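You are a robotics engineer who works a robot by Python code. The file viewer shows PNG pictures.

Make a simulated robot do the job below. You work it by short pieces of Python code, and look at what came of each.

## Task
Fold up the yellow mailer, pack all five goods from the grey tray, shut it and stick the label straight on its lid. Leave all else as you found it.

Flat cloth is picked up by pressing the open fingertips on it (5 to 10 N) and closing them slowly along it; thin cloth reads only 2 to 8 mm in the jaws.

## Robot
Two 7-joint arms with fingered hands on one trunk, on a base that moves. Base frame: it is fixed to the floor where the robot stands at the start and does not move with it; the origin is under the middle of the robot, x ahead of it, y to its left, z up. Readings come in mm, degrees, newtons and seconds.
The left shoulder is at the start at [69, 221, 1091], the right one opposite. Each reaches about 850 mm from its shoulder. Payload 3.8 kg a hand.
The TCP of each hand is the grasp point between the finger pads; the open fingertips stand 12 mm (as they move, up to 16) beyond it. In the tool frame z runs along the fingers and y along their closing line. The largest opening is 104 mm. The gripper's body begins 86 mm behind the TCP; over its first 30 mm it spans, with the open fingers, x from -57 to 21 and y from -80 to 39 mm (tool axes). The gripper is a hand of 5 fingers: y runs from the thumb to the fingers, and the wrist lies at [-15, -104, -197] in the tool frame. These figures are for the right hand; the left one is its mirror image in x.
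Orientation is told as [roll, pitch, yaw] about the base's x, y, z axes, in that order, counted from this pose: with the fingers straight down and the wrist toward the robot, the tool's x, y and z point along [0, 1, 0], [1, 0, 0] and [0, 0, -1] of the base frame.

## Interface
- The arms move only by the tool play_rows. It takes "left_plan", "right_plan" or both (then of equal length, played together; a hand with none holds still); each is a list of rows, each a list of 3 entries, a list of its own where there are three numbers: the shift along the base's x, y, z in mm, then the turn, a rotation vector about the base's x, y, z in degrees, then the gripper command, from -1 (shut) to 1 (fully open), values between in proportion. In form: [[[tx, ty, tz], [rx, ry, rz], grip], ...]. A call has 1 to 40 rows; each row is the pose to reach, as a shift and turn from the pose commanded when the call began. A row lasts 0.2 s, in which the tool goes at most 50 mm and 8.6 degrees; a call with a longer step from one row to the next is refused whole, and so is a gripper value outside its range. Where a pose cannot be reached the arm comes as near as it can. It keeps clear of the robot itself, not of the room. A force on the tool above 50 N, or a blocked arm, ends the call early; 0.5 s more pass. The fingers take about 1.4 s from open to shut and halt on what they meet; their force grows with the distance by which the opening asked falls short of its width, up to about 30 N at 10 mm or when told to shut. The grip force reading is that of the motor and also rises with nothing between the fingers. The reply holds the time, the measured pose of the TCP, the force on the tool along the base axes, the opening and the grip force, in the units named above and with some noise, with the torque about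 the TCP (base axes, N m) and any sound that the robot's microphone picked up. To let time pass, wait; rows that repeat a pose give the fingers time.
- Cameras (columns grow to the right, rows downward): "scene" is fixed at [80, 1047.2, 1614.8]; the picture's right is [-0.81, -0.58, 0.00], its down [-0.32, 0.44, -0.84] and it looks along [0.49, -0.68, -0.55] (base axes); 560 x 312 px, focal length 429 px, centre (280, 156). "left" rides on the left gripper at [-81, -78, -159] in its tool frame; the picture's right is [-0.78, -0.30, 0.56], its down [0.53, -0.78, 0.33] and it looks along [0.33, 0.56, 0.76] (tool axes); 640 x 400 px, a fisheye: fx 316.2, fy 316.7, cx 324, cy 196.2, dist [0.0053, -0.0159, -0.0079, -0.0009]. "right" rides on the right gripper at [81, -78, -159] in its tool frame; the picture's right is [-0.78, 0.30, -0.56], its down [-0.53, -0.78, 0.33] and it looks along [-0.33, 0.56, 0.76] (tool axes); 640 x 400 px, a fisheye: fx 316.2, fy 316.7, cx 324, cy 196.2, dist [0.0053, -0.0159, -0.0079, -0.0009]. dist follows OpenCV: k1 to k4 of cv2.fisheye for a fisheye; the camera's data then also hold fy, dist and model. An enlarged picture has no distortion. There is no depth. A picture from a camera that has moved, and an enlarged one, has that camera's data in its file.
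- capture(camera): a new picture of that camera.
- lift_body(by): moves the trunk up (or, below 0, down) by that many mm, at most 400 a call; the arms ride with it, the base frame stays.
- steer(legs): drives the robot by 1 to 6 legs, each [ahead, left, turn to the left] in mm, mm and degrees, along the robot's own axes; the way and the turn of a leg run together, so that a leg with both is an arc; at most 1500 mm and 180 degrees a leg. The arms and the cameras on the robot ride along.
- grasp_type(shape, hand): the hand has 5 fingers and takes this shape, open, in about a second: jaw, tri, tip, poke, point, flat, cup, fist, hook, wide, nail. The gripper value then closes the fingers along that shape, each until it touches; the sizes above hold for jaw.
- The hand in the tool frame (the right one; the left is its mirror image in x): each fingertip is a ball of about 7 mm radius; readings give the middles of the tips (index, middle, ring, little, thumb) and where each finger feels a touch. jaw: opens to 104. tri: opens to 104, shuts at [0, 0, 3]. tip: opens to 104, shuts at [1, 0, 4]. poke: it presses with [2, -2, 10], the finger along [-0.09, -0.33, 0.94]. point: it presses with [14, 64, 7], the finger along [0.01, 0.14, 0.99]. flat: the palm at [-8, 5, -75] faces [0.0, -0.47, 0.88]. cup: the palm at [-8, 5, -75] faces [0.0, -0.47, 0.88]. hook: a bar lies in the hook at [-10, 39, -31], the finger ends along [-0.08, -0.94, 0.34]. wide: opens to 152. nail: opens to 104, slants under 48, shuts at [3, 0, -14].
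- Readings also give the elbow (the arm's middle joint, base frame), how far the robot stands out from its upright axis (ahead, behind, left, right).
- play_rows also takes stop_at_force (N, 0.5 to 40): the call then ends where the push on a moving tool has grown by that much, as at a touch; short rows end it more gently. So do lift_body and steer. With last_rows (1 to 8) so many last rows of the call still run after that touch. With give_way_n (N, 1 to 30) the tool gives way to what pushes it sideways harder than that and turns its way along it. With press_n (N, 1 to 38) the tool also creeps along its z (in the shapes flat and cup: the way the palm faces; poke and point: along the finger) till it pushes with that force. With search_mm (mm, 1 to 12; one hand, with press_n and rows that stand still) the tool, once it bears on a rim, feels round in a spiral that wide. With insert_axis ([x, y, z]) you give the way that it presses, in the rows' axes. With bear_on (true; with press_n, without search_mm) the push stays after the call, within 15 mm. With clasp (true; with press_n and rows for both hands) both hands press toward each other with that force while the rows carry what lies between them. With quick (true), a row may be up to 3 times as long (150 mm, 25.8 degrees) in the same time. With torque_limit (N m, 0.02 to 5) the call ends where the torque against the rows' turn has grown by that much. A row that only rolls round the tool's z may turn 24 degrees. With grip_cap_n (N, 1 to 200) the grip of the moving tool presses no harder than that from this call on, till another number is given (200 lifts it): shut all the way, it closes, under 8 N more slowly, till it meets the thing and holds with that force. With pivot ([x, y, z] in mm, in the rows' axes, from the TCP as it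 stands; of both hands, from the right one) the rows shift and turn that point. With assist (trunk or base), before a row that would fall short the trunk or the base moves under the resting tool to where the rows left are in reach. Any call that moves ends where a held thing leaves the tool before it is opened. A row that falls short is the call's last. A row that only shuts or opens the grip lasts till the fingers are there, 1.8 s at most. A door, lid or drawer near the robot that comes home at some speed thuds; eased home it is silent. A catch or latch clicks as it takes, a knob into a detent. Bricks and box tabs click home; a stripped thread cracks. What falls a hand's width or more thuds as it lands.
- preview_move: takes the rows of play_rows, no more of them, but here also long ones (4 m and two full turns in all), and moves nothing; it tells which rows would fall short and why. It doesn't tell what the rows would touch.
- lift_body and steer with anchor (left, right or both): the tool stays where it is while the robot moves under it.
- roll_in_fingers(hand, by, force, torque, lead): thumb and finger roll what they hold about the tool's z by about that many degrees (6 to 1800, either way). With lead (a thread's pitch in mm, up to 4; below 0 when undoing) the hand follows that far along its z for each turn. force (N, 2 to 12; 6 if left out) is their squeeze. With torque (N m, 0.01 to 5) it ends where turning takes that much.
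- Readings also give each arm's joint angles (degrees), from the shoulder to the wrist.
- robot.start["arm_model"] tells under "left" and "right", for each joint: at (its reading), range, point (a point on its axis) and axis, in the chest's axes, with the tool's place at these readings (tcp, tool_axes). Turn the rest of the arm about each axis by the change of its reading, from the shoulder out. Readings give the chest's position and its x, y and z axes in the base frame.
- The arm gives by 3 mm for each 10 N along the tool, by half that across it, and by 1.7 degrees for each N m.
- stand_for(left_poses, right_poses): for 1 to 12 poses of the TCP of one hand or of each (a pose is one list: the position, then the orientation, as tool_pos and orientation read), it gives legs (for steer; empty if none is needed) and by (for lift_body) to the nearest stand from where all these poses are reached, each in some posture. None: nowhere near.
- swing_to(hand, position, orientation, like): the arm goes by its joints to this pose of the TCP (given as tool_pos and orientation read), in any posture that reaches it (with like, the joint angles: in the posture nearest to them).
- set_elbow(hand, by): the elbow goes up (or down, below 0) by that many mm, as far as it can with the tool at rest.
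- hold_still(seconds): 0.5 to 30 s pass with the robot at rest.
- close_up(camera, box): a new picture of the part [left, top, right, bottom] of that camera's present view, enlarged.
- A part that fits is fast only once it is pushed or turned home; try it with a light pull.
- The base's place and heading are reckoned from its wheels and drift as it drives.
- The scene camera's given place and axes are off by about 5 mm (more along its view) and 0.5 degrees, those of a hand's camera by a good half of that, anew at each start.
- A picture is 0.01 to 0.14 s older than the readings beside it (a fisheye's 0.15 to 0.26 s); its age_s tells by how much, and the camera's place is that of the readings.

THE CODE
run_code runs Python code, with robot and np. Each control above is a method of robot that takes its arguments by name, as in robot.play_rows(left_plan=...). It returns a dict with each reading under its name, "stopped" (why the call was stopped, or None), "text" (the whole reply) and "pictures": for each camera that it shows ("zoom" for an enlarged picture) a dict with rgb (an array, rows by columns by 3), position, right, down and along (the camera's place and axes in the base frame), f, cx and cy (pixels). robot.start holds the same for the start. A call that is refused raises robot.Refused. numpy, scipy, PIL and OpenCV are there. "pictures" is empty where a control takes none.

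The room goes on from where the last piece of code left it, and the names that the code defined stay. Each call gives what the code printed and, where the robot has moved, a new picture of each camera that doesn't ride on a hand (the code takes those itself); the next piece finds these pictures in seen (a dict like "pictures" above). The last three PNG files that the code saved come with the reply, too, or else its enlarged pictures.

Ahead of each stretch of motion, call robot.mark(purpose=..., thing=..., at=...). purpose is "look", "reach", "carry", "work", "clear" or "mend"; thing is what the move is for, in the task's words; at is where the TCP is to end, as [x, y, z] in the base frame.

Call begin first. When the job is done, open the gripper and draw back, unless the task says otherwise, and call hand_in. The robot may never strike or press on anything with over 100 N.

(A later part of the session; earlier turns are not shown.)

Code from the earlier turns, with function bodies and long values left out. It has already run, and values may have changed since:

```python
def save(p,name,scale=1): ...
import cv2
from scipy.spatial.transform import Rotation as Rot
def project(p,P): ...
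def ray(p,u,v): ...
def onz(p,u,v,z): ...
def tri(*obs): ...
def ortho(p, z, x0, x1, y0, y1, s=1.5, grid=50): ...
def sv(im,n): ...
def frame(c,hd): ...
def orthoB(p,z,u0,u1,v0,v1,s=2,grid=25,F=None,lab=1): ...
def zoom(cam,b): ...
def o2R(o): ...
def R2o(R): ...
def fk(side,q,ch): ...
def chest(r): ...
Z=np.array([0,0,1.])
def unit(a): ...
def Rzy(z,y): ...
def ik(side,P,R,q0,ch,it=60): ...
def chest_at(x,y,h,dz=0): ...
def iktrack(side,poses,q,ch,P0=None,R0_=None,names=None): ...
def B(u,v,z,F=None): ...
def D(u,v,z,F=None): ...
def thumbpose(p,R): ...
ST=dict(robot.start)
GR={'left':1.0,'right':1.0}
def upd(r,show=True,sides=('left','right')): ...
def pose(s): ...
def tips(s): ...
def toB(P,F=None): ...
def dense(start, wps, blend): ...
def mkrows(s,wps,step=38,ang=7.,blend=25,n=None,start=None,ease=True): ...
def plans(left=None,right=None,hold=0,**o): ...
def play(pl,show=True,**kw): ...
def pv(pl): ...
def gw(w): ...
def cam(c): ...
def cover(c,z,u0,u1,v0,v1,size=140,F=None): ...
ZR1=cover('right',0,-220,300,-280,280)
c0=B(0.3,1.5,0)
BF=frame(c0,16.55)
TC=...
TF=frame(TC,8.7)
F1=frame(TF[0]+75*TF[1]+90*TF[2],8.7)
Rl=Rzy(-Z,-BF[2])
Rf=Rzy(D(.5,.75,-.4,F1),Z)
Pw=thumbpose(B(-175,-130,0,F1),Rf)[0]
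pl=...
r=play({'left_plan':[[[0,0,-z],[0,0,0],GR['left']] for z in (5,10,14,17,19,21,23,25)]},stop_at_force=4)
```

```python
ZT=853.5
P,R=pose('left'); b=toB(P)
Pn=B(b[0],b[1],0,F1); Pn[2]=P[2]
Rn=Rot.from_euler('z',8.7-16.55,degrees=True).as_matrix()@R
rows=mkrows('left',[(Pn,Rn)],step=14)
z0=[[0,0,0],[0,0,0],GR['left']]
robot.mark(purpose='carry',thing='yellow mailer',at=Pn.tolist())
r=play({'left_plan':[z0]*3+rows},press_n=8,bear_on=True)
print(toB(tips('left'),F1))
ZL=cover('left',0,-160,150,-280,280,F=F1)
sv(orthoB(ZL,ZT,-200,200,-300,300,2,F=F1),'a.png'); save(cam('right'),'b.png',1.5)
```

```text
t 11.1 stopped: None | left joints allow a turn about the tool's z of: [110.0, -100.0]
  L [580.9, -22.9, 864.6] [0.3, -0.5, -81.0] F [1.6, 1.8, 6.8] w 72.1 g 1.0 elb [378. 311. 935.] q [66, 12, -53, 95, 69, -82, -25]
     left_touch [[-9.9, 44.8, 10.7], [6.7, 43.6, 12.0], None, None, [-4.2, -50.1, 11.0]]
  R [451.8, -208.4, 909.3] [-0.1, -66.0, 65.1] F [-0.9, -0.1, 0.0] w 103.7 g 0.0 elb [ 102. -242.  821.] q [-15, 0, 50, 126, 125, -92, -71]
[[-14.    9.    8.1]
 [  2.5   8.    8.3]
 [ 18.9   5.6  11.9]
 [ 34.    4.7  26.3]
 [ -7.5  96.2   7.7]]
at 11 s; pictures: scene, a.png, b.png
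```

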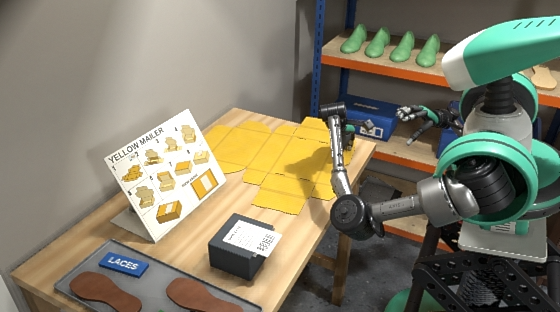

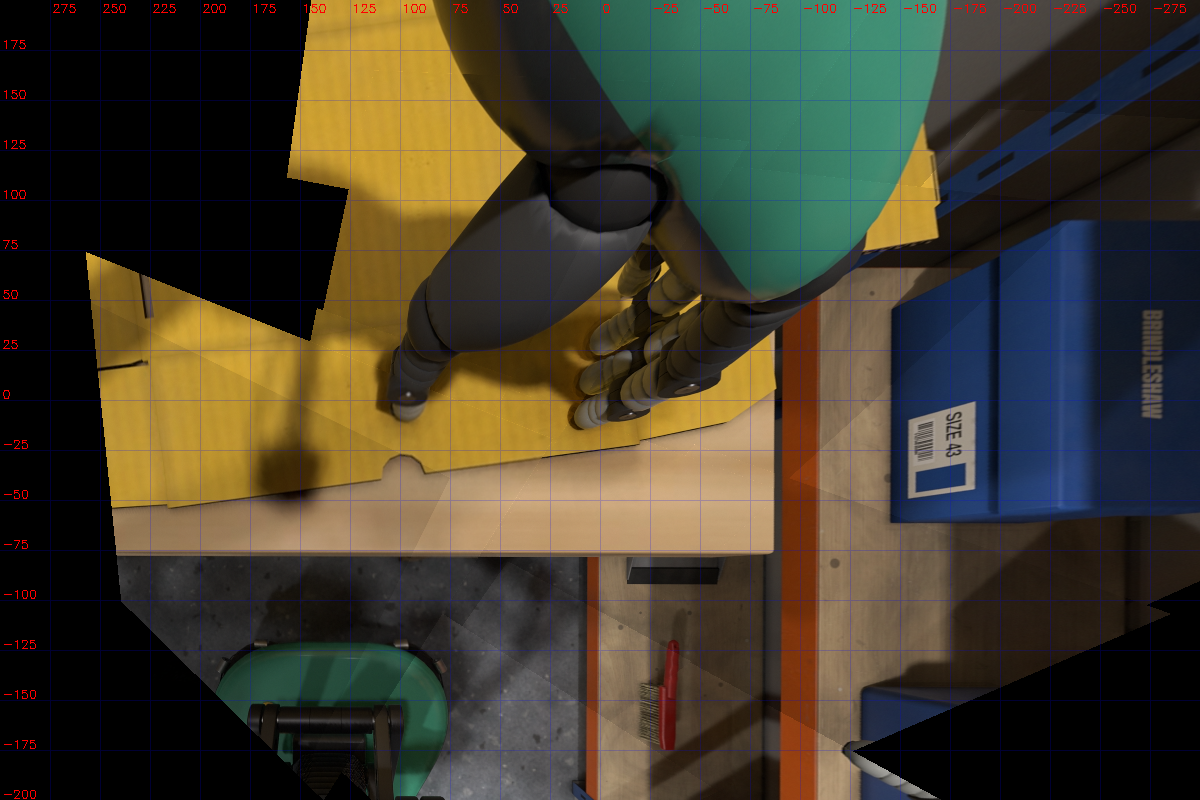

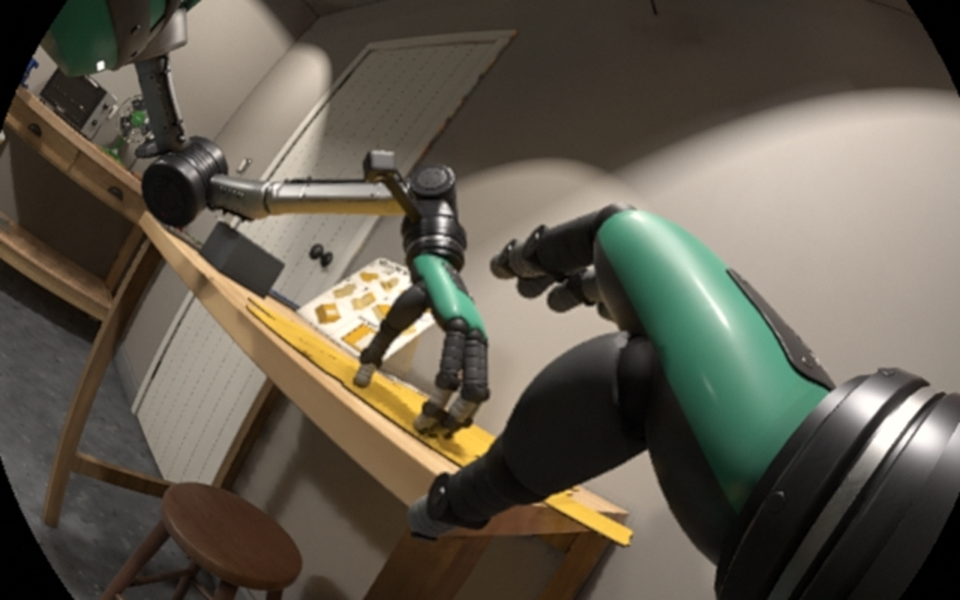

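```python
Lc=cam('left');Rc=cam('right')
for nm,p in (('L',Lc),('R',Rc)): print(nm,project(p,[B(-68,-275.5,0),B(68,-275.5,0),B(-75,-196,0)]))
zr=zoom('right',[350,300,440,390]); uv=project(Lc,B(-68,-275.5,0))[0]; zl=zoom('left',[uv[0]-40,uv[1]-40,uv[0]+40,uv[1]+40])
def mark_pts(p,pts,col=(255,0,0),scale=1,lines=None):
    im=np.asarray(p['rgb']).astype(np.uint8).copy()
    if scale!=1: im=cv2.resize(im,None,fx=scale,fy=scale,interpolation=cv2.INTER_CUBIC)
    if pts is not None and len(pts):
        for u,v in project(p,pts)*scale:
            if abs(u)<5000 and abs(v)<5000: cv2.circle(im,(int(u),int(v)),4,col,1)
    for ln in (lines or []):
        for a,b in zip(ln,ln[1:]):
            q=project(p,np.linspace(a,b,12))*scale
            if np.abs(q).max()<5000: cv2.polylines(im,[q.astype(np.int32)],False,col,1,cv2.LINE_AA)
    return im
pts=[B(-68,-275.5,0),B(68,-275.5,0),B(-75,-196,0),B(-68,-275.5,-10)]
sv(mark_pts(zr,pts,scale=1.3),'a.png'); sv(mark_pts(zl,pts,scale=1.3),'b.png')
```

```text
L [[222.22373829 125.60598932]
 [161.54975651 199.03812484]
 [239.41689475 164.1885008 ]]
R [[415.32786735 362.80491025]
 [419.28265171 353.96414401]
 [360.80018317 333.56805625]]
at 11 s; pictures: a.png, b.png
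```

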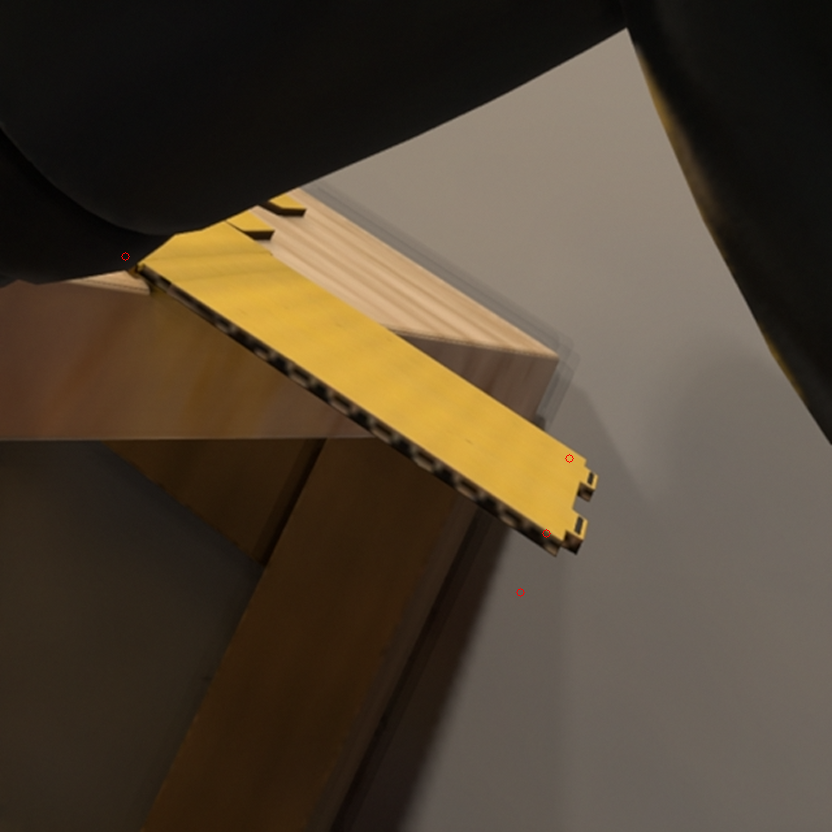

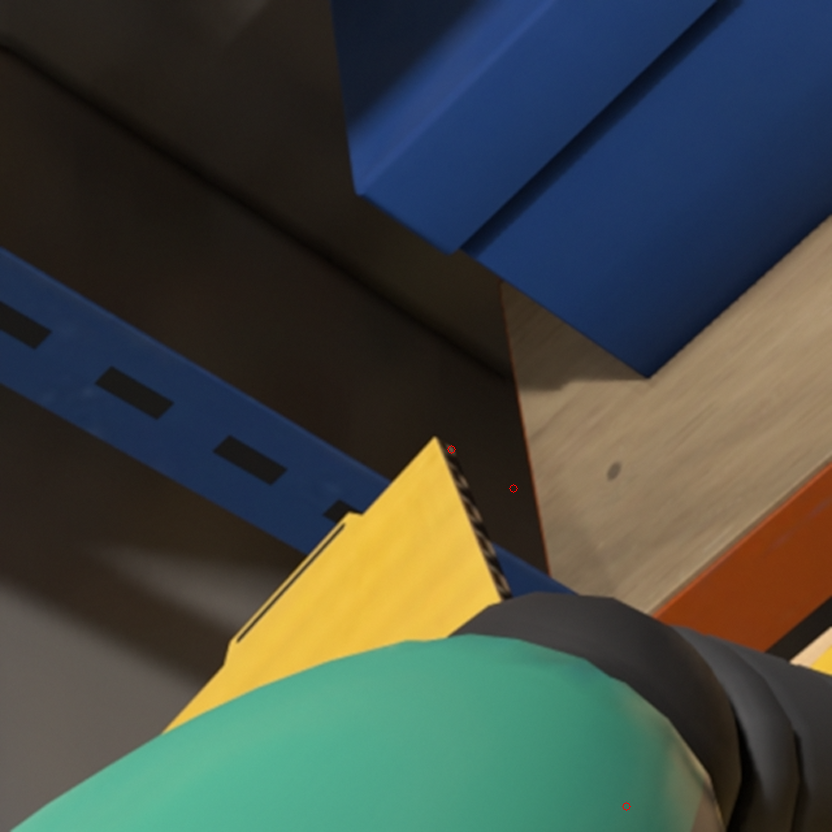

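```python
def azel(az,el): a,e=np.radians([az,el]); return np.array([np.cos(a)*np.cos(e),np.sin(a)*np.cos(e),np.sin(e)])
Rp=Rzy(azel(58,-4),Z); Pp=B(-42,-246,-1.2)
P,R=pose('left')
pl=plans(left=[(P+[0,0,8],R),(P+[0,0,14],R)],right=[(np.array([520,-275,880.]),Rzy(azel(62,-14),Z)),(Pp-85*Rp[:,2],Rp,gw(70)),(Pp,Rp,gw(45))],blend=35,step=36)
pv(pl)
robot.mark(purpose='mend',thing='yellow mailer',at=Pp.tolist())
r=play(pl); print(toB(tips('right')))
save(cam('right'),'a.png',1.5); save(cam('left'),'b.png',1.5)
```

```text
rows 11 every row is in reach
left fingertips at the last pose, as now bent (base frame): [[582.0, -66.0, 871.0], [598.0, -66.0, 872.0], [614.0, -65.0, 875.0], [629.0, -64.0, 889.0], [574.0, 20.0, 872.0]]
right fingertips at the last pose, as now bent (base frame): [[715.0, -178.0, 911.0], [730.0, -186.0, 912.0], [742.0, -199.0, 912.0], [744.0, -223.0, 912.0], [715.0, -189.0, 795.0]]
t 13.8 stopped: None | left joints allow a turn about the tool's z of: [110.0, -100.0] / right joints allow a turn about the tool's z of: [120.0, -80.0]
  L [580.7, -24.0, 874.2] [0.1, 0.0, -81.4] F [0.1, 0.5, 0.1] w 76.1 g 0.1 elb [382. 311. 938.] q [67, 12, -52, 95, 70, -84, -25]
  R [718.3, -186.3, 852.5] [-1.0, -85.9, 59.1] F [0.2, 0.8, 0.1] w 45.9 g 0.1 elb [ 316. -254.  827.] q [27, 12, 26, 66, 128, -83, -101]
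[[ -39.5 -237.2   28.1]
 [ -27.7 -249.3   30.1]
 [ -19.9 -264.3   29.7]
 [ -19.8 -283.3   32.3]
 [ -38.3 -245.2  -30.8]]
at 14 s; pictures: scene, a.png, b.png
```

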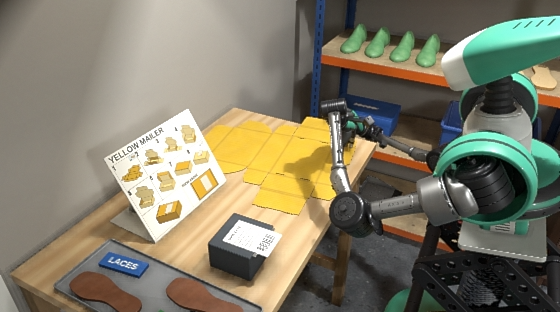

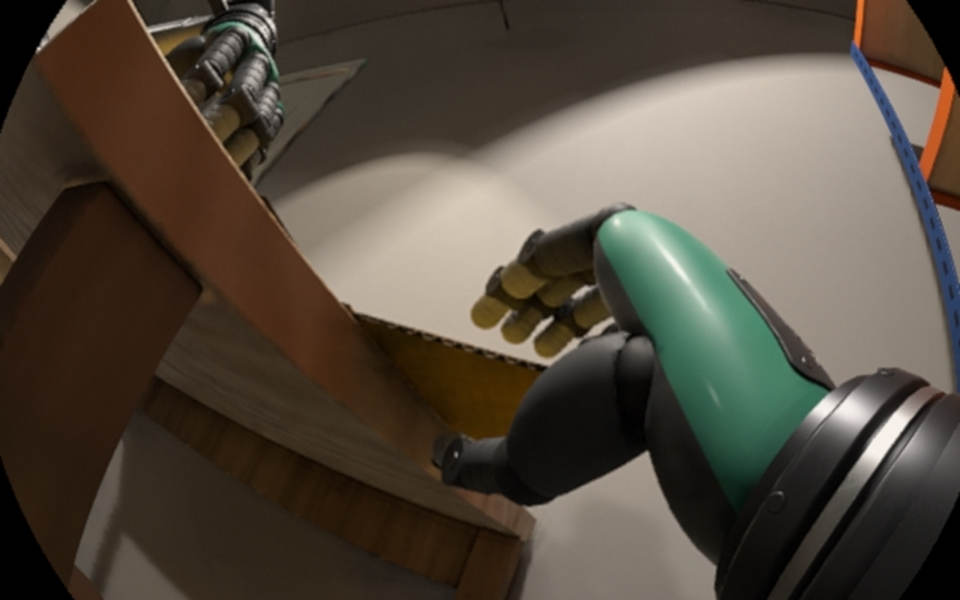

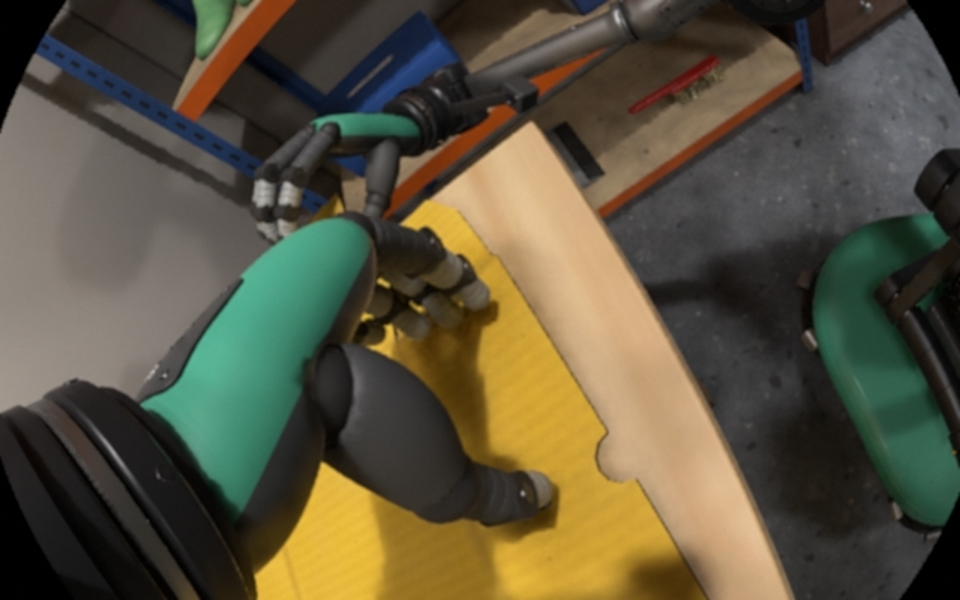

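```python
def grip(s,g,n=1,**kw): return play({s+'_plan':[[[0,0,0],[0,0,0],g]]*n},**kw)
robot.mark(purpose='carry',thing='yellow mailer',at=B(-42,-246,-1,F1).tolist())
r=grip('right',-1,grip_cap_n=20); print(ST['right_fingertips'])
save(cam('right'),'a.png',1.5)
ZL=cover('left',0,-160,150,-280,280,F=F1)
sv(orthoB(ZL,ZT,-230,100,-300,300,2),'b.png')
```

```text
t 16.0 stopped: None | right joints allow a turn about the tool's z of: [120.0, -80.0]
  L [580.6, -23.8, 873.9] [0.1, 0.0, -81.4] F [-0.5, 0.0, 0.0] w 76.1 g 0.1 elb [382. 307. 937.] q [67, 12, -52, 95, 70, -84, -25]
     left_mean force [0.1, 0.15, -0.08]
  R [718.0, -186.6, 852.6] [-1.0, -85.6, 59.0] F [-0.3, 0.7, 0.7] w 0.4 g 19.7 elb [ 317. -257.  824.] q [27, 12, 26, 66, 128, -83, -101]
     right_mean force [-0.26, -0.15, 0.27]
     right_touch [[2.5, -2.8, 3.6], [-10.3, -2.1, 2.6], [-26.5, -2.9, 0.8], None, [0.6, -5.1, 2.0]]
[[3.1, 1.8, 4.0], [-10.5, 4.8, 1.5], [-27.5, 1.7, 0.9], [-42.9, 2.1, -12.1], [-0.4, -9.9, 2.3]]
at 16 s; pictures: scene, a.png, b.png
```

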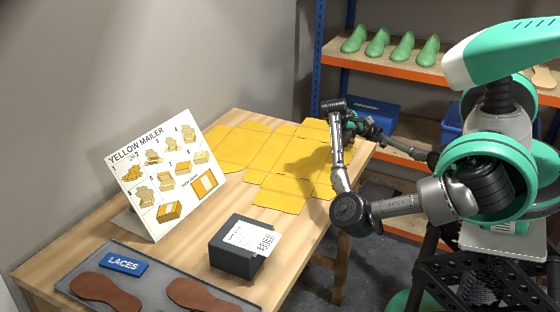

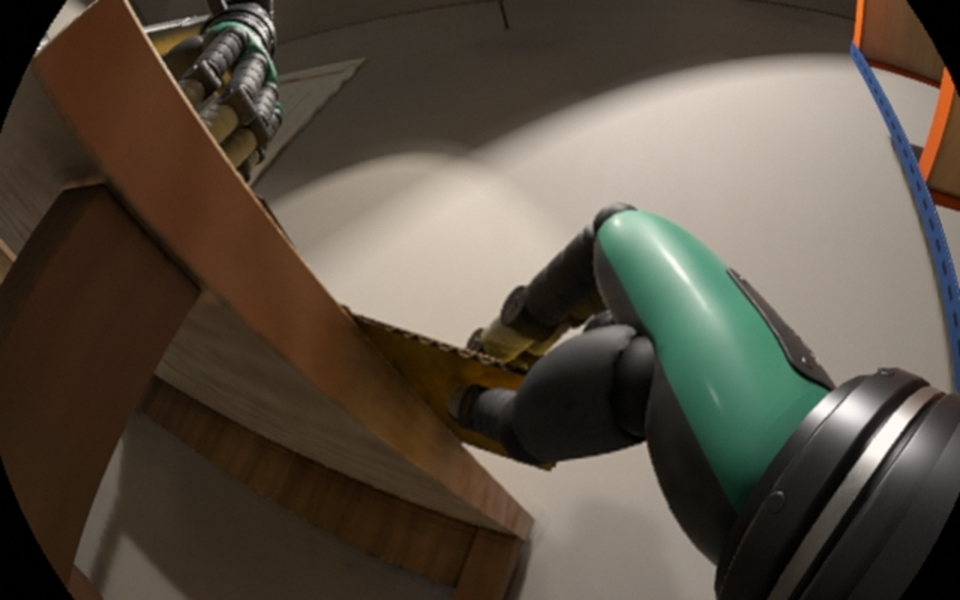

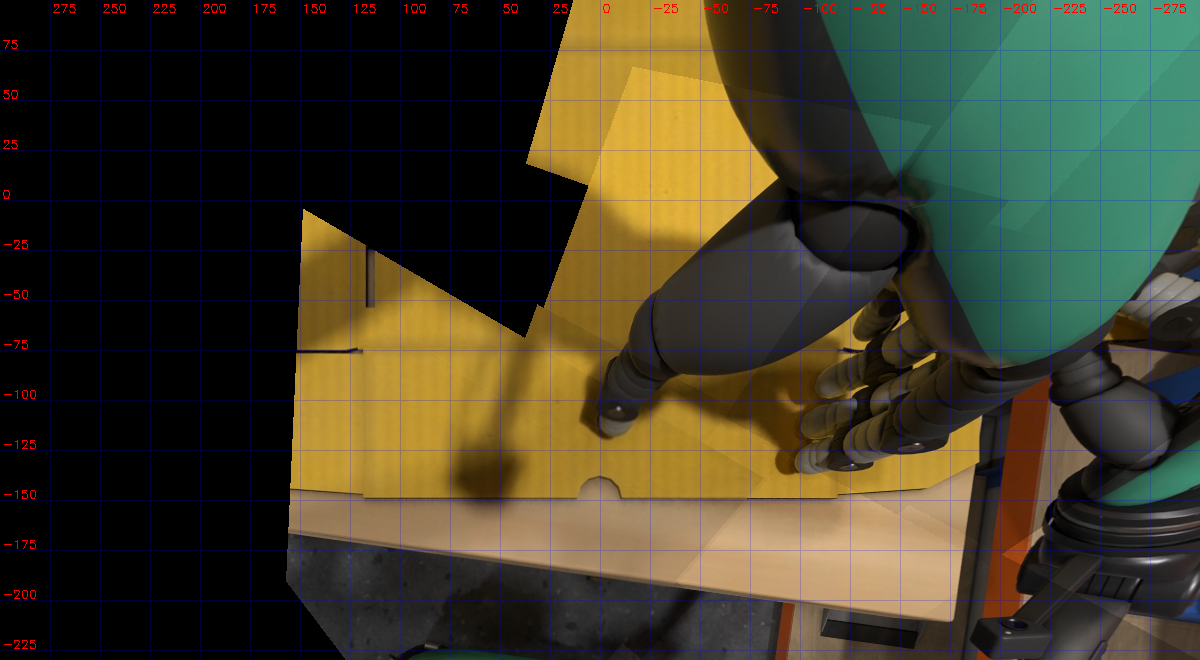

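```python
P,R=pose('right'); b=toB(P)
Pn=B(b[0],b[1],b[2]+3.5,F1); Rn=Rot.from_euler('z',8.7-16.55,degrees=True).as_matrix()@R
pl=plans(right=[(P+(Pn-P)*.15+[0,0,2.5],Rot.from_euler('z',-1.2,degrees=True).as_matrix()@R),(Pn,Rn)],step=20)
pv(pl)
r=play(pl)
ZL=cover('left',0,-160,150,-280,280,F=F1)
sv(orthoB(ZL,ZT,-200,200,-300,300,2,F=F1),'a.png'); save(cam('right'),'b.png',1.5)
```

```text
rows 11 every row is in reach
right fingertips at the last pose, as now bent (base frame): [[593.0, -317.0, 859.0], [602.0, -328.0, 861.0], [614.0, -339.0, 859.0], [618.0, -359.0, 860.0], [594.0, -321.0, 847.0]]
t 18.7 stopped: None | right joints allow a turn about the tool's z of: [120.0, -90.0]
  L [580.7, -24.0, 873.9] [0.1, 0.0, -81.4] F [0.5, -0.7, -0.5] w 76.1 g 0.0 elb [384. 311. 941.] q [67, 12, -52, 95, 70, -84, -25]
  R [592.0, -321.8, 857.1] [-0.4, -85.9, 50.6] F [0.0, -0.6, 1.1] w 0.4 g 20.3 elb [ 214. -291.  811.] q [6, 14, 44, 82, 137, -89, -94]
     right_touch [[7.2, -1.0, 5.1], [-9.2, -1.3, 2.6], [-28.5, -2.0, 0.3], None, [0.1, -4.1, 1.8]]
at 19 s; pictures: scene, a.png, b.png
```

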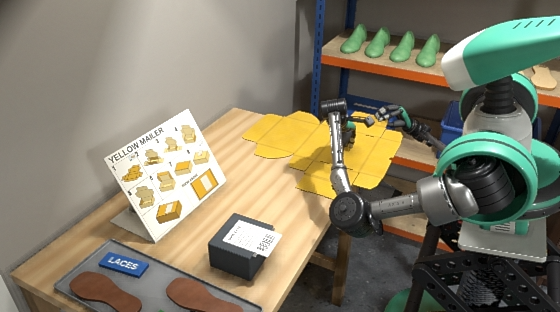

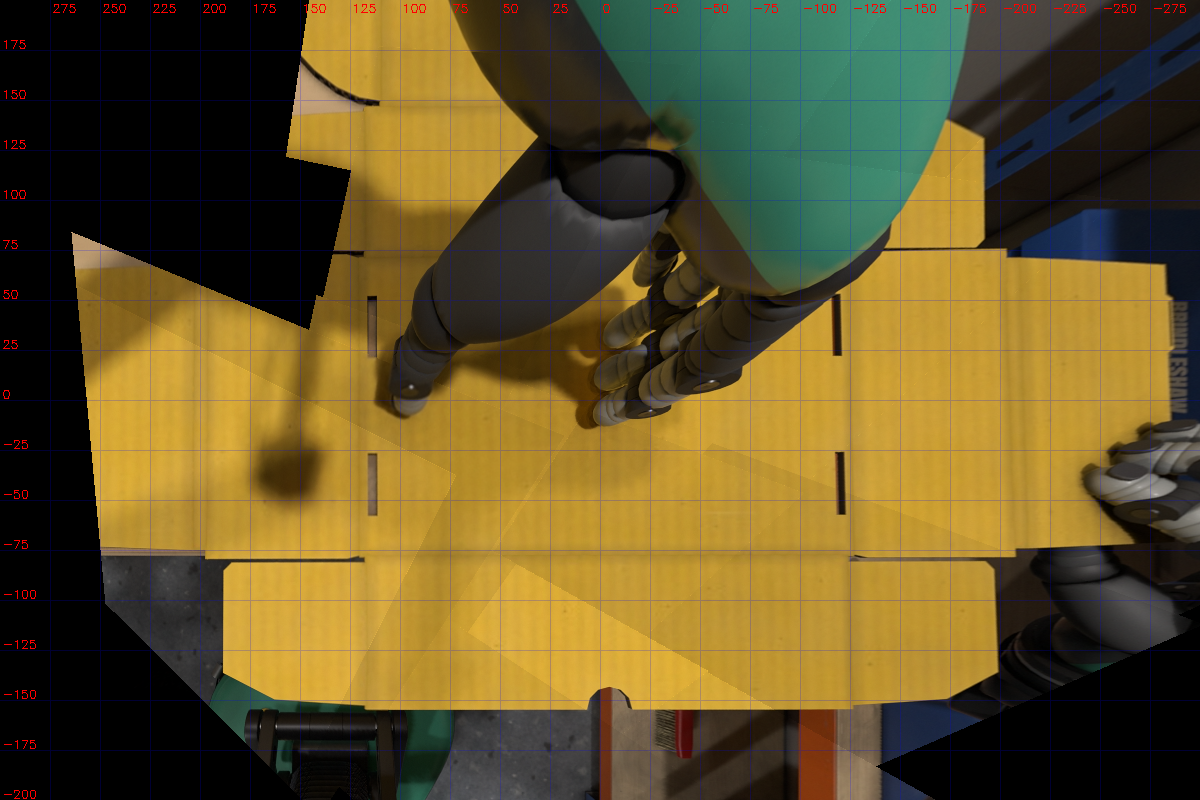

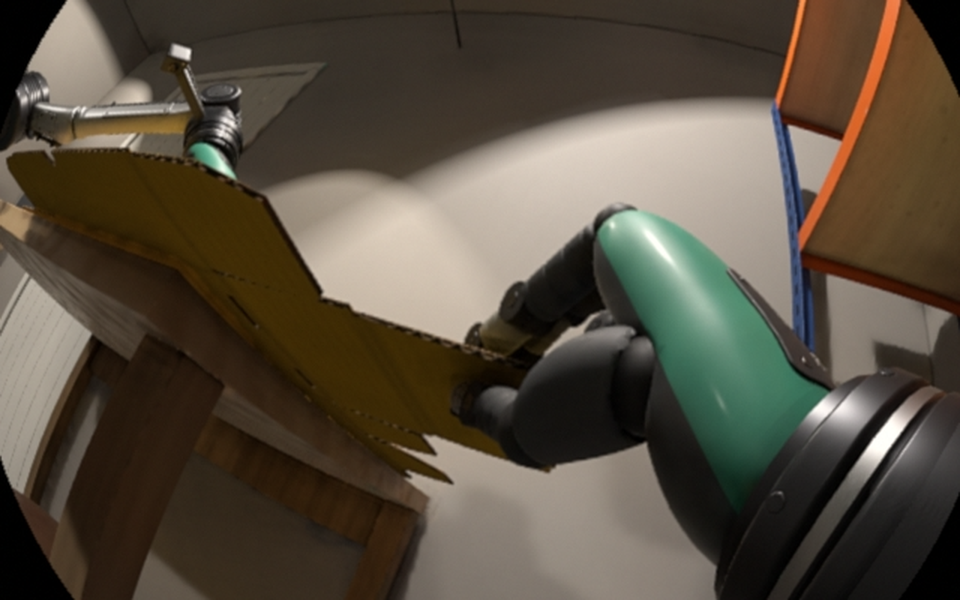

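```python
BF=frame(B(-2,0,0,F1),8.6)
robot.mark(purpose='work',thing='yellow mailer',at=[580,-24,864])
g=gw(84)
r=play({'left_plan':[[[0,0,-4],[0,0,0],g],[[0,0,-7],[0,0,0],g],[[0,0,-9],[0,0,0],g]]+[[[0,0,-9],[0,0,0],g]]*4},press_n=10,bear_on=True)
def RB(az,el,up=None):
    hd=np.degrees(np.arctan2(BF[1][1],BF[1][0])); return Rzy(azel(az+hd,el),Z if up is None else up)
def arcF(th,v,r=58,d=10):
    t=np.radians(th); return B(-74.5-r*np.cos(t)-d*np.sin(t),v,r*np.sin(t)-d*np.cos(t))
P,R=pose('right')
R1_=RB(48,-5)
wp=[(P+[0,0,-2],R,gw(30)),(B(-85,-255,0),R,gw(80)),(B(-140,-190,15),R1_,1),thumbpose(B(-133,-85,-24),R1_)]
pl=plans(right=wp,blend=25); pv(pl)
robot.mark(purpose='reach',thing='yellow mailer front wall',at=wp[-1][0].tolist())
r=grip('right',gw(25),grip_cap_n=200)
pl=plans(right=wp[1:],blend=25); r=play(pl); print(toB(tips('right')),toB(tips('left')))
ZL=cover('left',0,-160,150,-280,280)
sv(orthoB(ZL,ZT,-200,200,-300,300,2),'a.png'); save(cam('right'),'b.png',1.5)
```

```text
t 20.3 stopped: None | left joints allow a turn about the tool's z of: [110.0, -100.0]
  L [580.2, -24.8, 864.1] [0.5, -0.7, -81.6] F [-1.0, 0.2, 9.9] w 83.1 g 0.0 elb [377. 311. 931.] q [65, 12, -53, 95, 69, -82, -26]
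     left_mean force [-0.67, 0.02, 12.04]
     left_touch [None, [7.7, 50.1, 12.1], None, None, [-3.2, -54.8, 10.3]]
  R [591.7, -321.7, 857.2] [-1.8, -86.0, 51.8] F [1.0, -0.6, -1.5] w 0.4 g 20.3 elb [ 214. -291.  811.] q [6, 14, 44, 82, 137, -89, -94]
     right_mean force [0.95, -0.56, -0.41]
     right_touch [[6.9, -1.0, 5.1], [-10.1, -1.1, 4.0], [-27.6, -1.9, 0.9], None, [1.5, -3.6, 2.1]]
rows 12 every row is in reach
right fingertips at the last pose, as now bent (base frame): [[475.0, -167.0, 891.0], [490.0, -178.0, 892.0], [501.0, -189.0, 891.0], [508.0, -208.0, 891.0], [479.0, -172.0, 879.0]]
t 22.1 stopped: None | right joints allow a turn about the tool's z of: [120.0, -90.0]
  L [578.9, -24.2, 864.4] [0.5, -0.2, -81.4] F [-0.8, 1.4, 11.6] w 83.1 g 3.6 elb [378. 310. 935.] q [66, 12, -53, 95, 69, -82, -25]
     left_mean force [-0.14, 1.02, 10.47]
     left_touch [[-10.4, 47.7, 11.9], [7.1, 49.8, 11.7], None, None, [-2.9, -51.0, 11.2]]
  R [591.6, -323.2, 856.0] [0.2, -85.8, 50.0] F [0.0, 0.6, 0.3] w 27.4 g 0.1 elb [ 214. -291.  811.] q [6, 14, 44, 82, 137, -88, -94]
     right_mean force [0.33, -0.19, -0.02]
t 24.5 stopped: None | right joints allow a turn about the tool's z of: [70.0, -110.0]
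  L [579.3, -24.6, 863.9] [0.5, -0.1, -81.5] F [-1.0, -0.9, 9.0] w 81.5 g 0.6 elb [379. 309. 934.] q [66, 12, -53, 95, 69, -82, -25]
     left_touch [None, [8.5, 48.6, 11.0], None, None, [-2.4, -53.3, 11.6]]
  R [477.1, -172.4, 889.4] [0.5, -85.2, 55.7] F [0.4, -0.7, -0.7] w 97.0 g 0.1 elb [  70. -232.  836.] q [-22, -1, 32, 119, 140, -78, -98]
[[-130.1  -70.3   92.9]
 [-117.6  -80.9   94.1]
 [-107.3  -95.8   94.1]
 [-109.2 -120.2   93.8]
 [-133.8  -83.9  -23.6]] [[-13.9   1.6   6.7]
 [  2.7   2.    8. ]
 [ 18.7   0.2  10.6]
 [ 32.9   1.2  26. ]
 [ -8.4  97.5   7.1]]
at 38 s; pictures: scene, a.png, b.png
```

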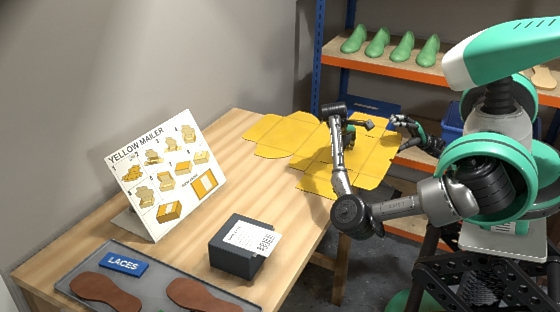

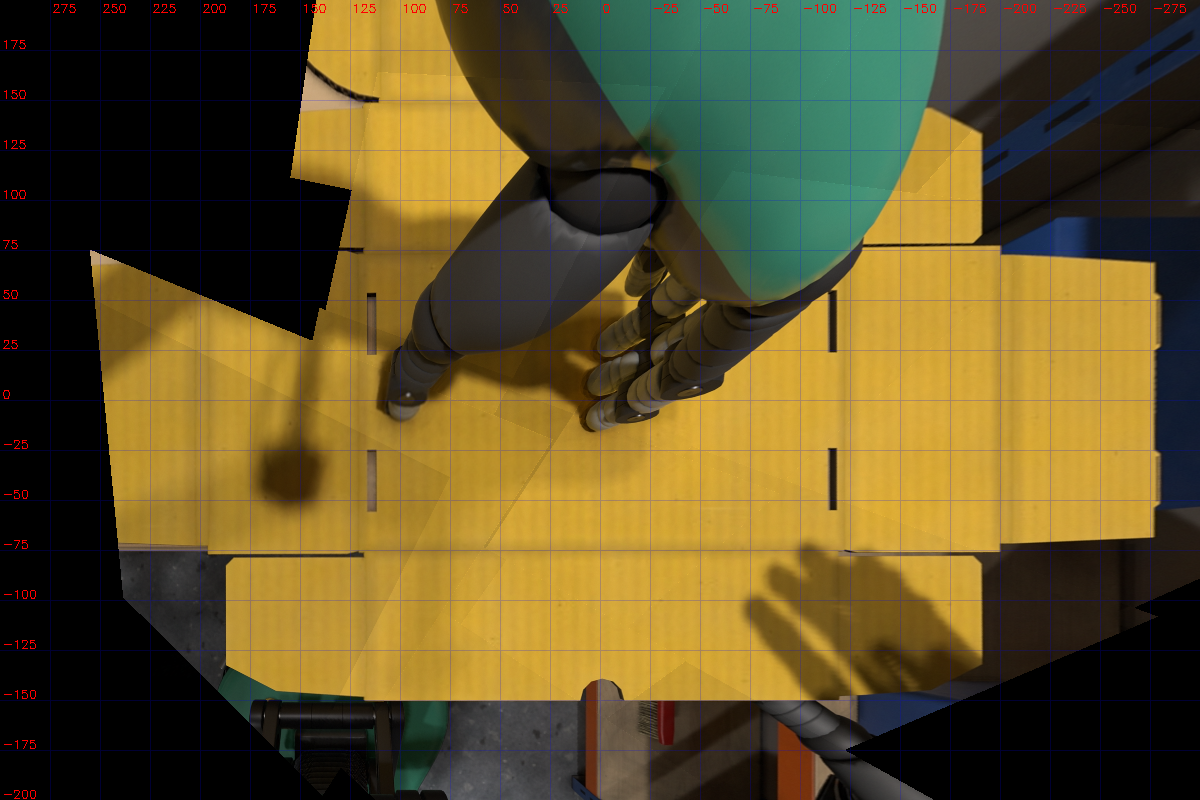

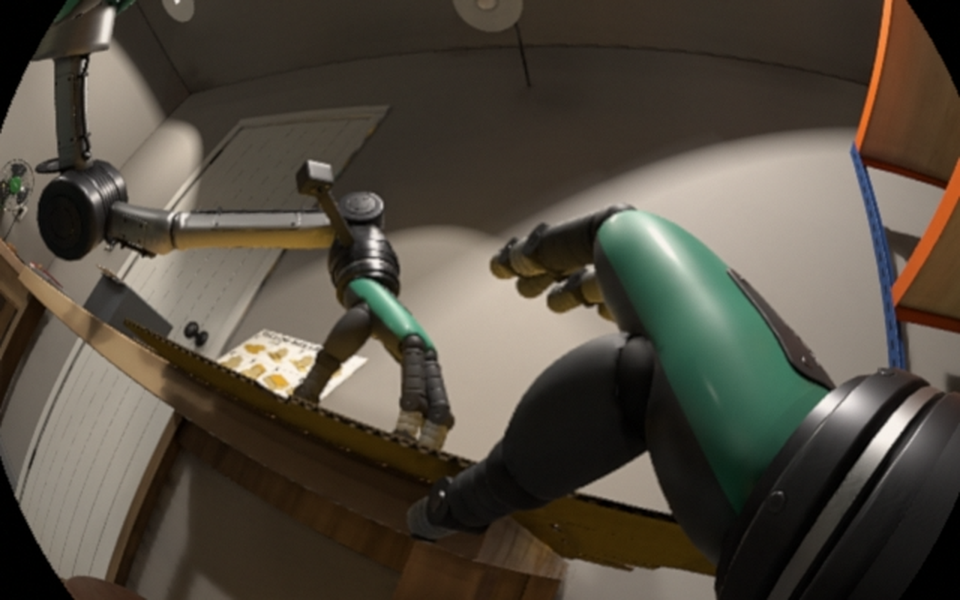

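```python
def RF(th): return RB(48+4*th/110,-5-17*np.clip((th-25)/70,0,1))
robot.mark(purpose='work',thing='yellow mailer front wall',at=thumbpose(arcF(108,-85),RF(108))[0].tolist())
wp=[thumbpose(arcF(t,-85),RF(t)) for t in range(0,51,10)]
r=play(plans(right=wp,step=11,blend=4,hold=2)); print(toB(tips('right'))[4])
save(cam('right'),'a.png',1.5)
```

```text
t 41.2 stopped: None | right joints allow a turn about the tool's z of: [40.0, -140.0]
  L [581.1, -25.1, 868.9] [0.3, -0.6, -81.4] F [1.3, 1.1, 11.8] w 81.6 g 0.7 elb [382. 310. 937.] q [66, 12, -52, 95, 69, -82, -25]
     left_mean force [1.31, -0.18, 11.44]
     left_touch [[-9.3, 51.8, 10.8], [6.9, 47.8, 10.9], None, None, [-4.1, -53.3, 11.1]]
  R [496.6, -167.7, 949.4] [1.1, -79.1, 57.4] F [-2.0, -1.9, -5.0] w 94.9 g 0.0 elb [  85. -269.  834.] q [-21, 7, 35, 129, 137, -68, -85]
     right_mean force [-1.38, -0.86, -5.29]
     right_touch [None, None, None, None, [-1.9, -54.4, 3.0]]
[-117.2  -87.2   37.9]
at 42 s; pictures: scene, a.png
```

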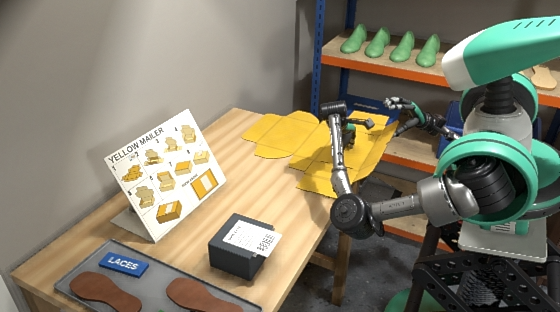

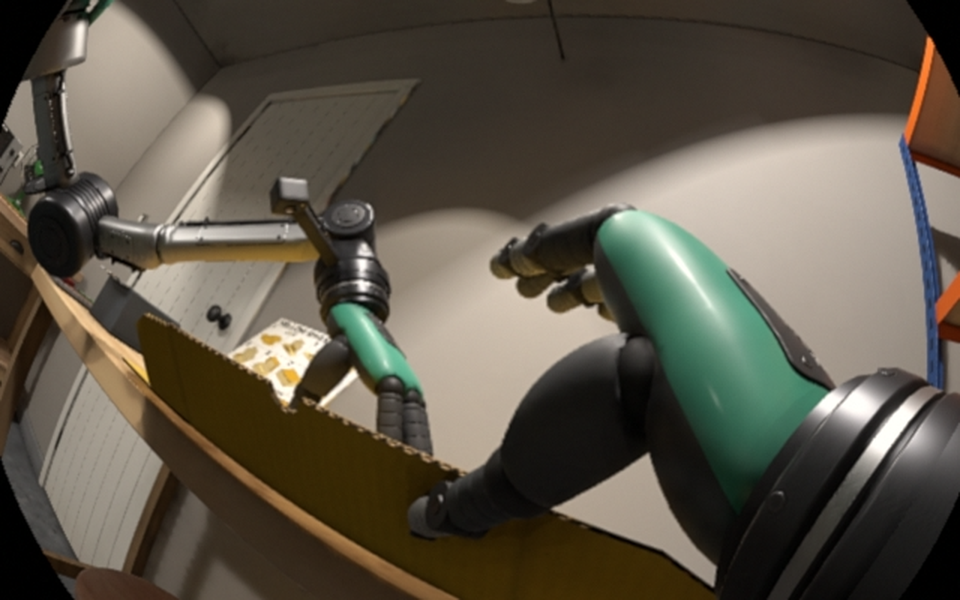

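```python
z0=lambda s:[[0,0,0],[0,0,0],GR[s]]
r=play({'left_plan':[z0('left')]*5},press_n=20,bear_on=True); print(toB(tips('left')))
wp=[thumbpose(arcF(t,-85),RF(t)) for t in range(60,111,10)]
r=play(plans(right=wp,step=11,blend=4,hold=2)); print(toB(tips('right'))[4]); print(toB(tips('left')))
Lc=cam('left');Rc=cam('right')
save(Rc,'a.png',1.5); save(Lc,'b.png',1.5)
```

```text
t 45.6 stopped: None | left joints allow a turn about the tool's z of: [110.0, -100.0]
  L [580.9, -25.5, 864.2] [0.7, -0.4, -81.3] F [1.0, -1.7, 18.7] w 81.5 g 0.8 elb [378. 312. 936.] q [65, 12, -53, 95, 69, -82, -25]
     left_mean force [1.26, -0.44, 14.63]
     left_touch [[-9.4, 52.0, 10.9], [7.9, 47.3, 10.9], None, None, [-3.8, -53.4, 10.6]]
  R [496.7, -168.6, 948.7] [1.2, -79.2, 57.4] F [-1.2, -0.8, -5.5] w 94.0 g 0.0 elb [  85. -269.  834.] q [-21, 7, 35, 129, 137, -68, -85]
     right_mean force [-1.31, -0.38, -5.71]
     right_touch [None, None, None, None, [-2.4, -56.5, 3.1]]
[[-12.2   0.6   7.2]
 [  3.8   2.1   8.5]
 [ 20.3  -0.8  11.3]
 [ 34.5   0.3  26.7]
 [ -7.5  97.6   7.6]]
t 48.5 stopped: None | right joints allow a turn about the tool's z of: [40.0, -150.0]
  L [580.7, -25.2, 863.9] [0.8, -0.1, -81.3] F [1.9, -2.9, 19.4] w 81.5 g 0.5 elb [379. 308. 933.] q [66, 12, -53, 95, 69, -82, -25]
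     left_mean force [1.79, -2.91, 19.55]
     left_touch [[-9.2, 51.4, 10.7], [7.9, 47.9, 10.9], None, None, [-3.3, -54.5, 10.8]]
  R [551.5, -149.1, 969.5] [-0.3, -67.3, 61.4] F [-3.7, 0.5, -0.6] w 94.9 g 0.0 elb [ 142. -348.  844.] q [-13, 25, 30, 129, 128, -56, -72]
     right_mean force [-4.28, -0.49, -0.46]
     right_touch [None, None, None, None, [-4.4, -63.1, 8.2]]
[-67.  -84.6  62.3]
[[-12.3   0.9   6.6]
 [  4.8   1.5   8. ]
 [ 20.1  -0.5  10.8]
 [ 34.3   0.5  26.3]
 [ -7.7  97.9   7.5]]
at 50 s; pictures: scene, a.png, b.png
```

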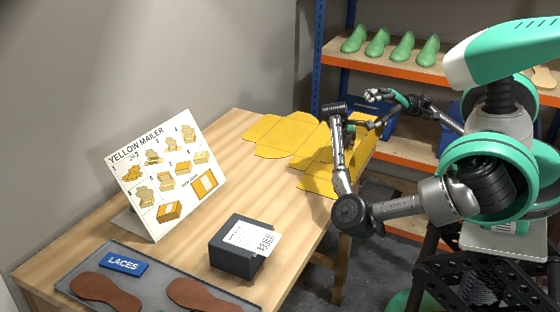

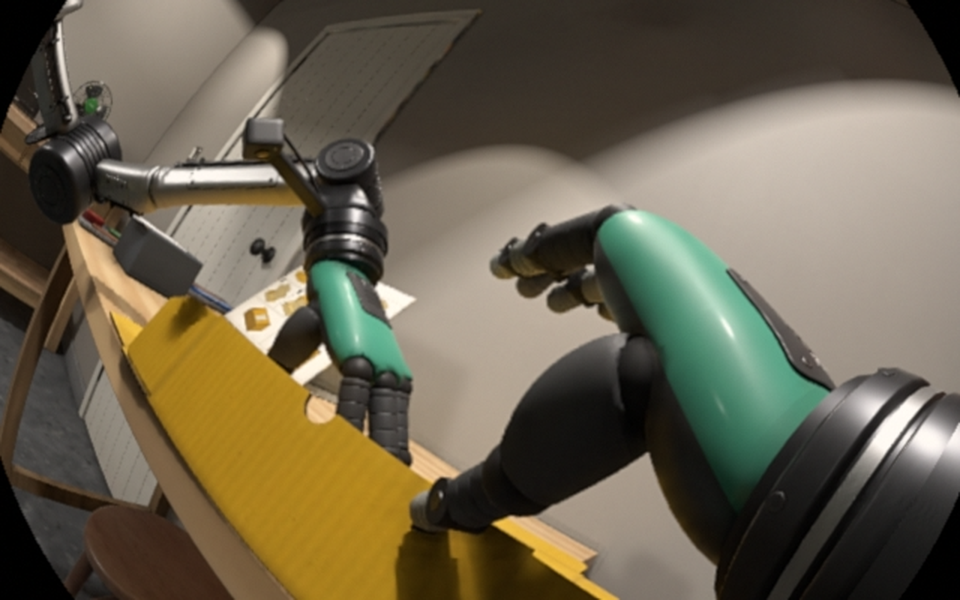

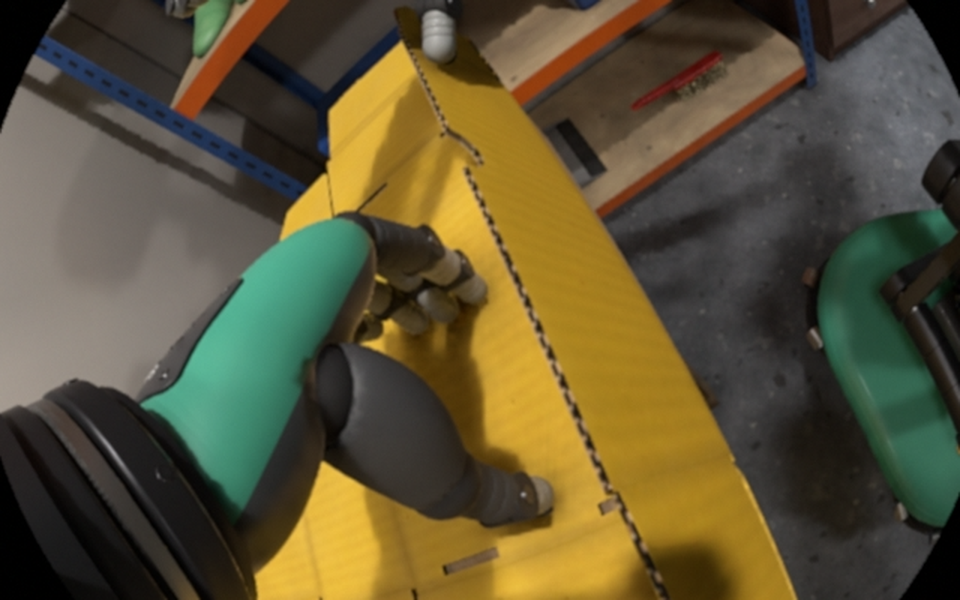

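```python
ANG=dict(f=107,b=0,lid=0,tuck=0,dl=0,dr=0,efl=0,efr=0,ebl=0,ebr=0,wl=0,wr=0,sl=0,sr=0,il=0,ir=0)
def hinge(p,ax,a):
    T=np.eye(4); R=Rot.from_rotvec(np.radians(a)*np.array(ax,float)).as_matrix(); p=np.array([p[0],p[1],-1.3]); T[:3,:3]=R; T[:3,3]=p-R@p; return T
def Ts(A):
    T={'base':np.eye(4)}
    T['f']=hinge((-74.5,0),(0,1,0),A['f']); T['b']=hinge((74.5,0),(0,-1,0),A['b'])
    T['lid']=T['b']@hinge((149.5,0),(0,-1,0),A['lid']); T['tuck']=T['lid']@hinge((294,0),(0,-1,0),A['tuck'])
    for s,n in ((1,'l'),(-1,'r')):
        T['d'+n]=T['lid']@hinge((0,110*s),(s,0,0),A['d'+n])
        T['ef'+n]=T['f']@hinge((0,117*s),(s,0,0),A['ef'+n]); T['eb'+n]=T['b']@hinge((0,117*s),(s,0,0),A['eb'+n])
        T['w'+n]=hinge((0,120*s),(s,0,0),A['w'+n]); T['s'+n]=T['w'+n]@hinge((0,196*s),(s,0,0),A['s'+n]); T['i'+n]=T['s'+n]@hinge((0,202*s),(s,0,0),A['i'+n])
    return T
OUT={'base':[(-74.5,-120),(-74.5,120),(74.5,120),(74.5,-120)],'f':[(-74.5,-117),(-149,-117),(-149,-11),(-139,0),(-149,11),(-149,117),(-74.5,117)],'b':[(74.5,-117),(149.5,-117),(149.5,117),(74.5,117)],
 'lid':[(149.5,-110),(294,-110),(294,110),(149.5,110)],'tuck':[(294,-104.5),(345,-104.5),(358,-99),(363,-86),(363,86),(358,99),(345,104.5),(294,104.5)]}
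for s,n in ((1,'l'),(-1,'r')):
    m=lambda L:[(a,b*s) for a,b in L]
    OUT['d'+n]=m([(151,110),(156,128),(168,144),(186,159),(212,174),(263,174),(286,110)])
    OUT['ef'+n]=m([(-77,117),(-77,183),(-80,186),(-130,186),(-143.5,162),(-147,117)]); OUT['eb'+n]=m([(77,117),(77,183),(80,186),(130,186),(143.5,162),(147,117)])
    OUT['w'+n]=m([(-75.5,120),(-75.5,196),(75.5,196),(75.5,120)]); OUT['i'+n]=m([(-71,202),(-68.5,274.5),(68.5,274.5),(71,202)])
def PB(name,u,v,A=None,z=-1.3,F=None):
    q=Ts(A or ANG)[name]@np.array([u,v,z,1]); return B(q[0],q[1],q[2],F)
def model(A=None,names=None,F=None):
    T=Ts(A or ANG); L=[]
    for k,o in OUT.items():
        if names and k not in names: continue
        L.append([B(*(T[k]@np.array([a,b,-1.3,1]))[:3],F) for a,b in o+o[:1]])
    return L
def ov(p,n,scale=1.5,A=None,names=None,pts=None): sv(mark_pts(p,pts,scale=scale,lines=model(A,names)),n)
def fitang(p,uv,name,key,u,v,rng=(-20,200),A=None):
    best=None
    for a in np.arange(rng[0],rng[1],.5):
        A_=dict(A or ANG);A_[key]=a; e=np.linalg.norm(project(p,PB(name,u,v,A_))[0]-uv)
        if best is None or e<best[1]: best=(a,round(e,1))
    return best
print('held',fitang(Lc,np.array([468,169])/1.5,'f','f',-149,-11),fitang(Lc,np.array([443,134])/1.5,'f','f',-149,-11),fitang(Lc,np.array([468,169])/1.5,'f','f',-149,11))
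wp=[thumbpose(B(-88,-92,58),RF(108)),thumbpose(B(-108,-125,50),RF(108)),thumbpose(B(-108,-165,42),RF(108))]
robot.mark(purpose='reach',thing='yellow mailer front right ear',at=wp[-1][0].tolist())
r=play(plans(right=wp,step=20,blend=12))
Lc=cam('left');Rc=cam('right'); ANG['f']=85
ov(Lc,'a.png');ov(Rc,'b.png')
```

```text
held (np.float64(110.5), np.float64(19.9)) (np.float64(106.0), np.float64(7.0)) (np.float64(104.0), np.float64(3.4))
t 53.3 stopped: None | right joints allow a turn about the tool's z of: [60.0, -130.0]
  L [580.8, -25.1, 863.9] [0.7, -0.1, -81.3] F [1.0, -2.4, 19.9] w 81.5 g 1.2 elb [379. 308. 933.] q [66, 12, -53, 95, 69, -82, -25]
     left_touch [[-9.0, 52.3, 10.9], [7.8, 47.8, 10.8], None, None, [-2.3, -53.8, 11.3]]
  R [524.5, -234.2, 949.5] [-0.9, -68.4, 61.0] F [-1.3, 0.0, 1.1] w 96.7 g 0.1 elb [ 121. -346.  855.] q [-18, 22, 43, 120, 138, -70, -78]
at 55 s; pictures: scene, a.png, b.png
```

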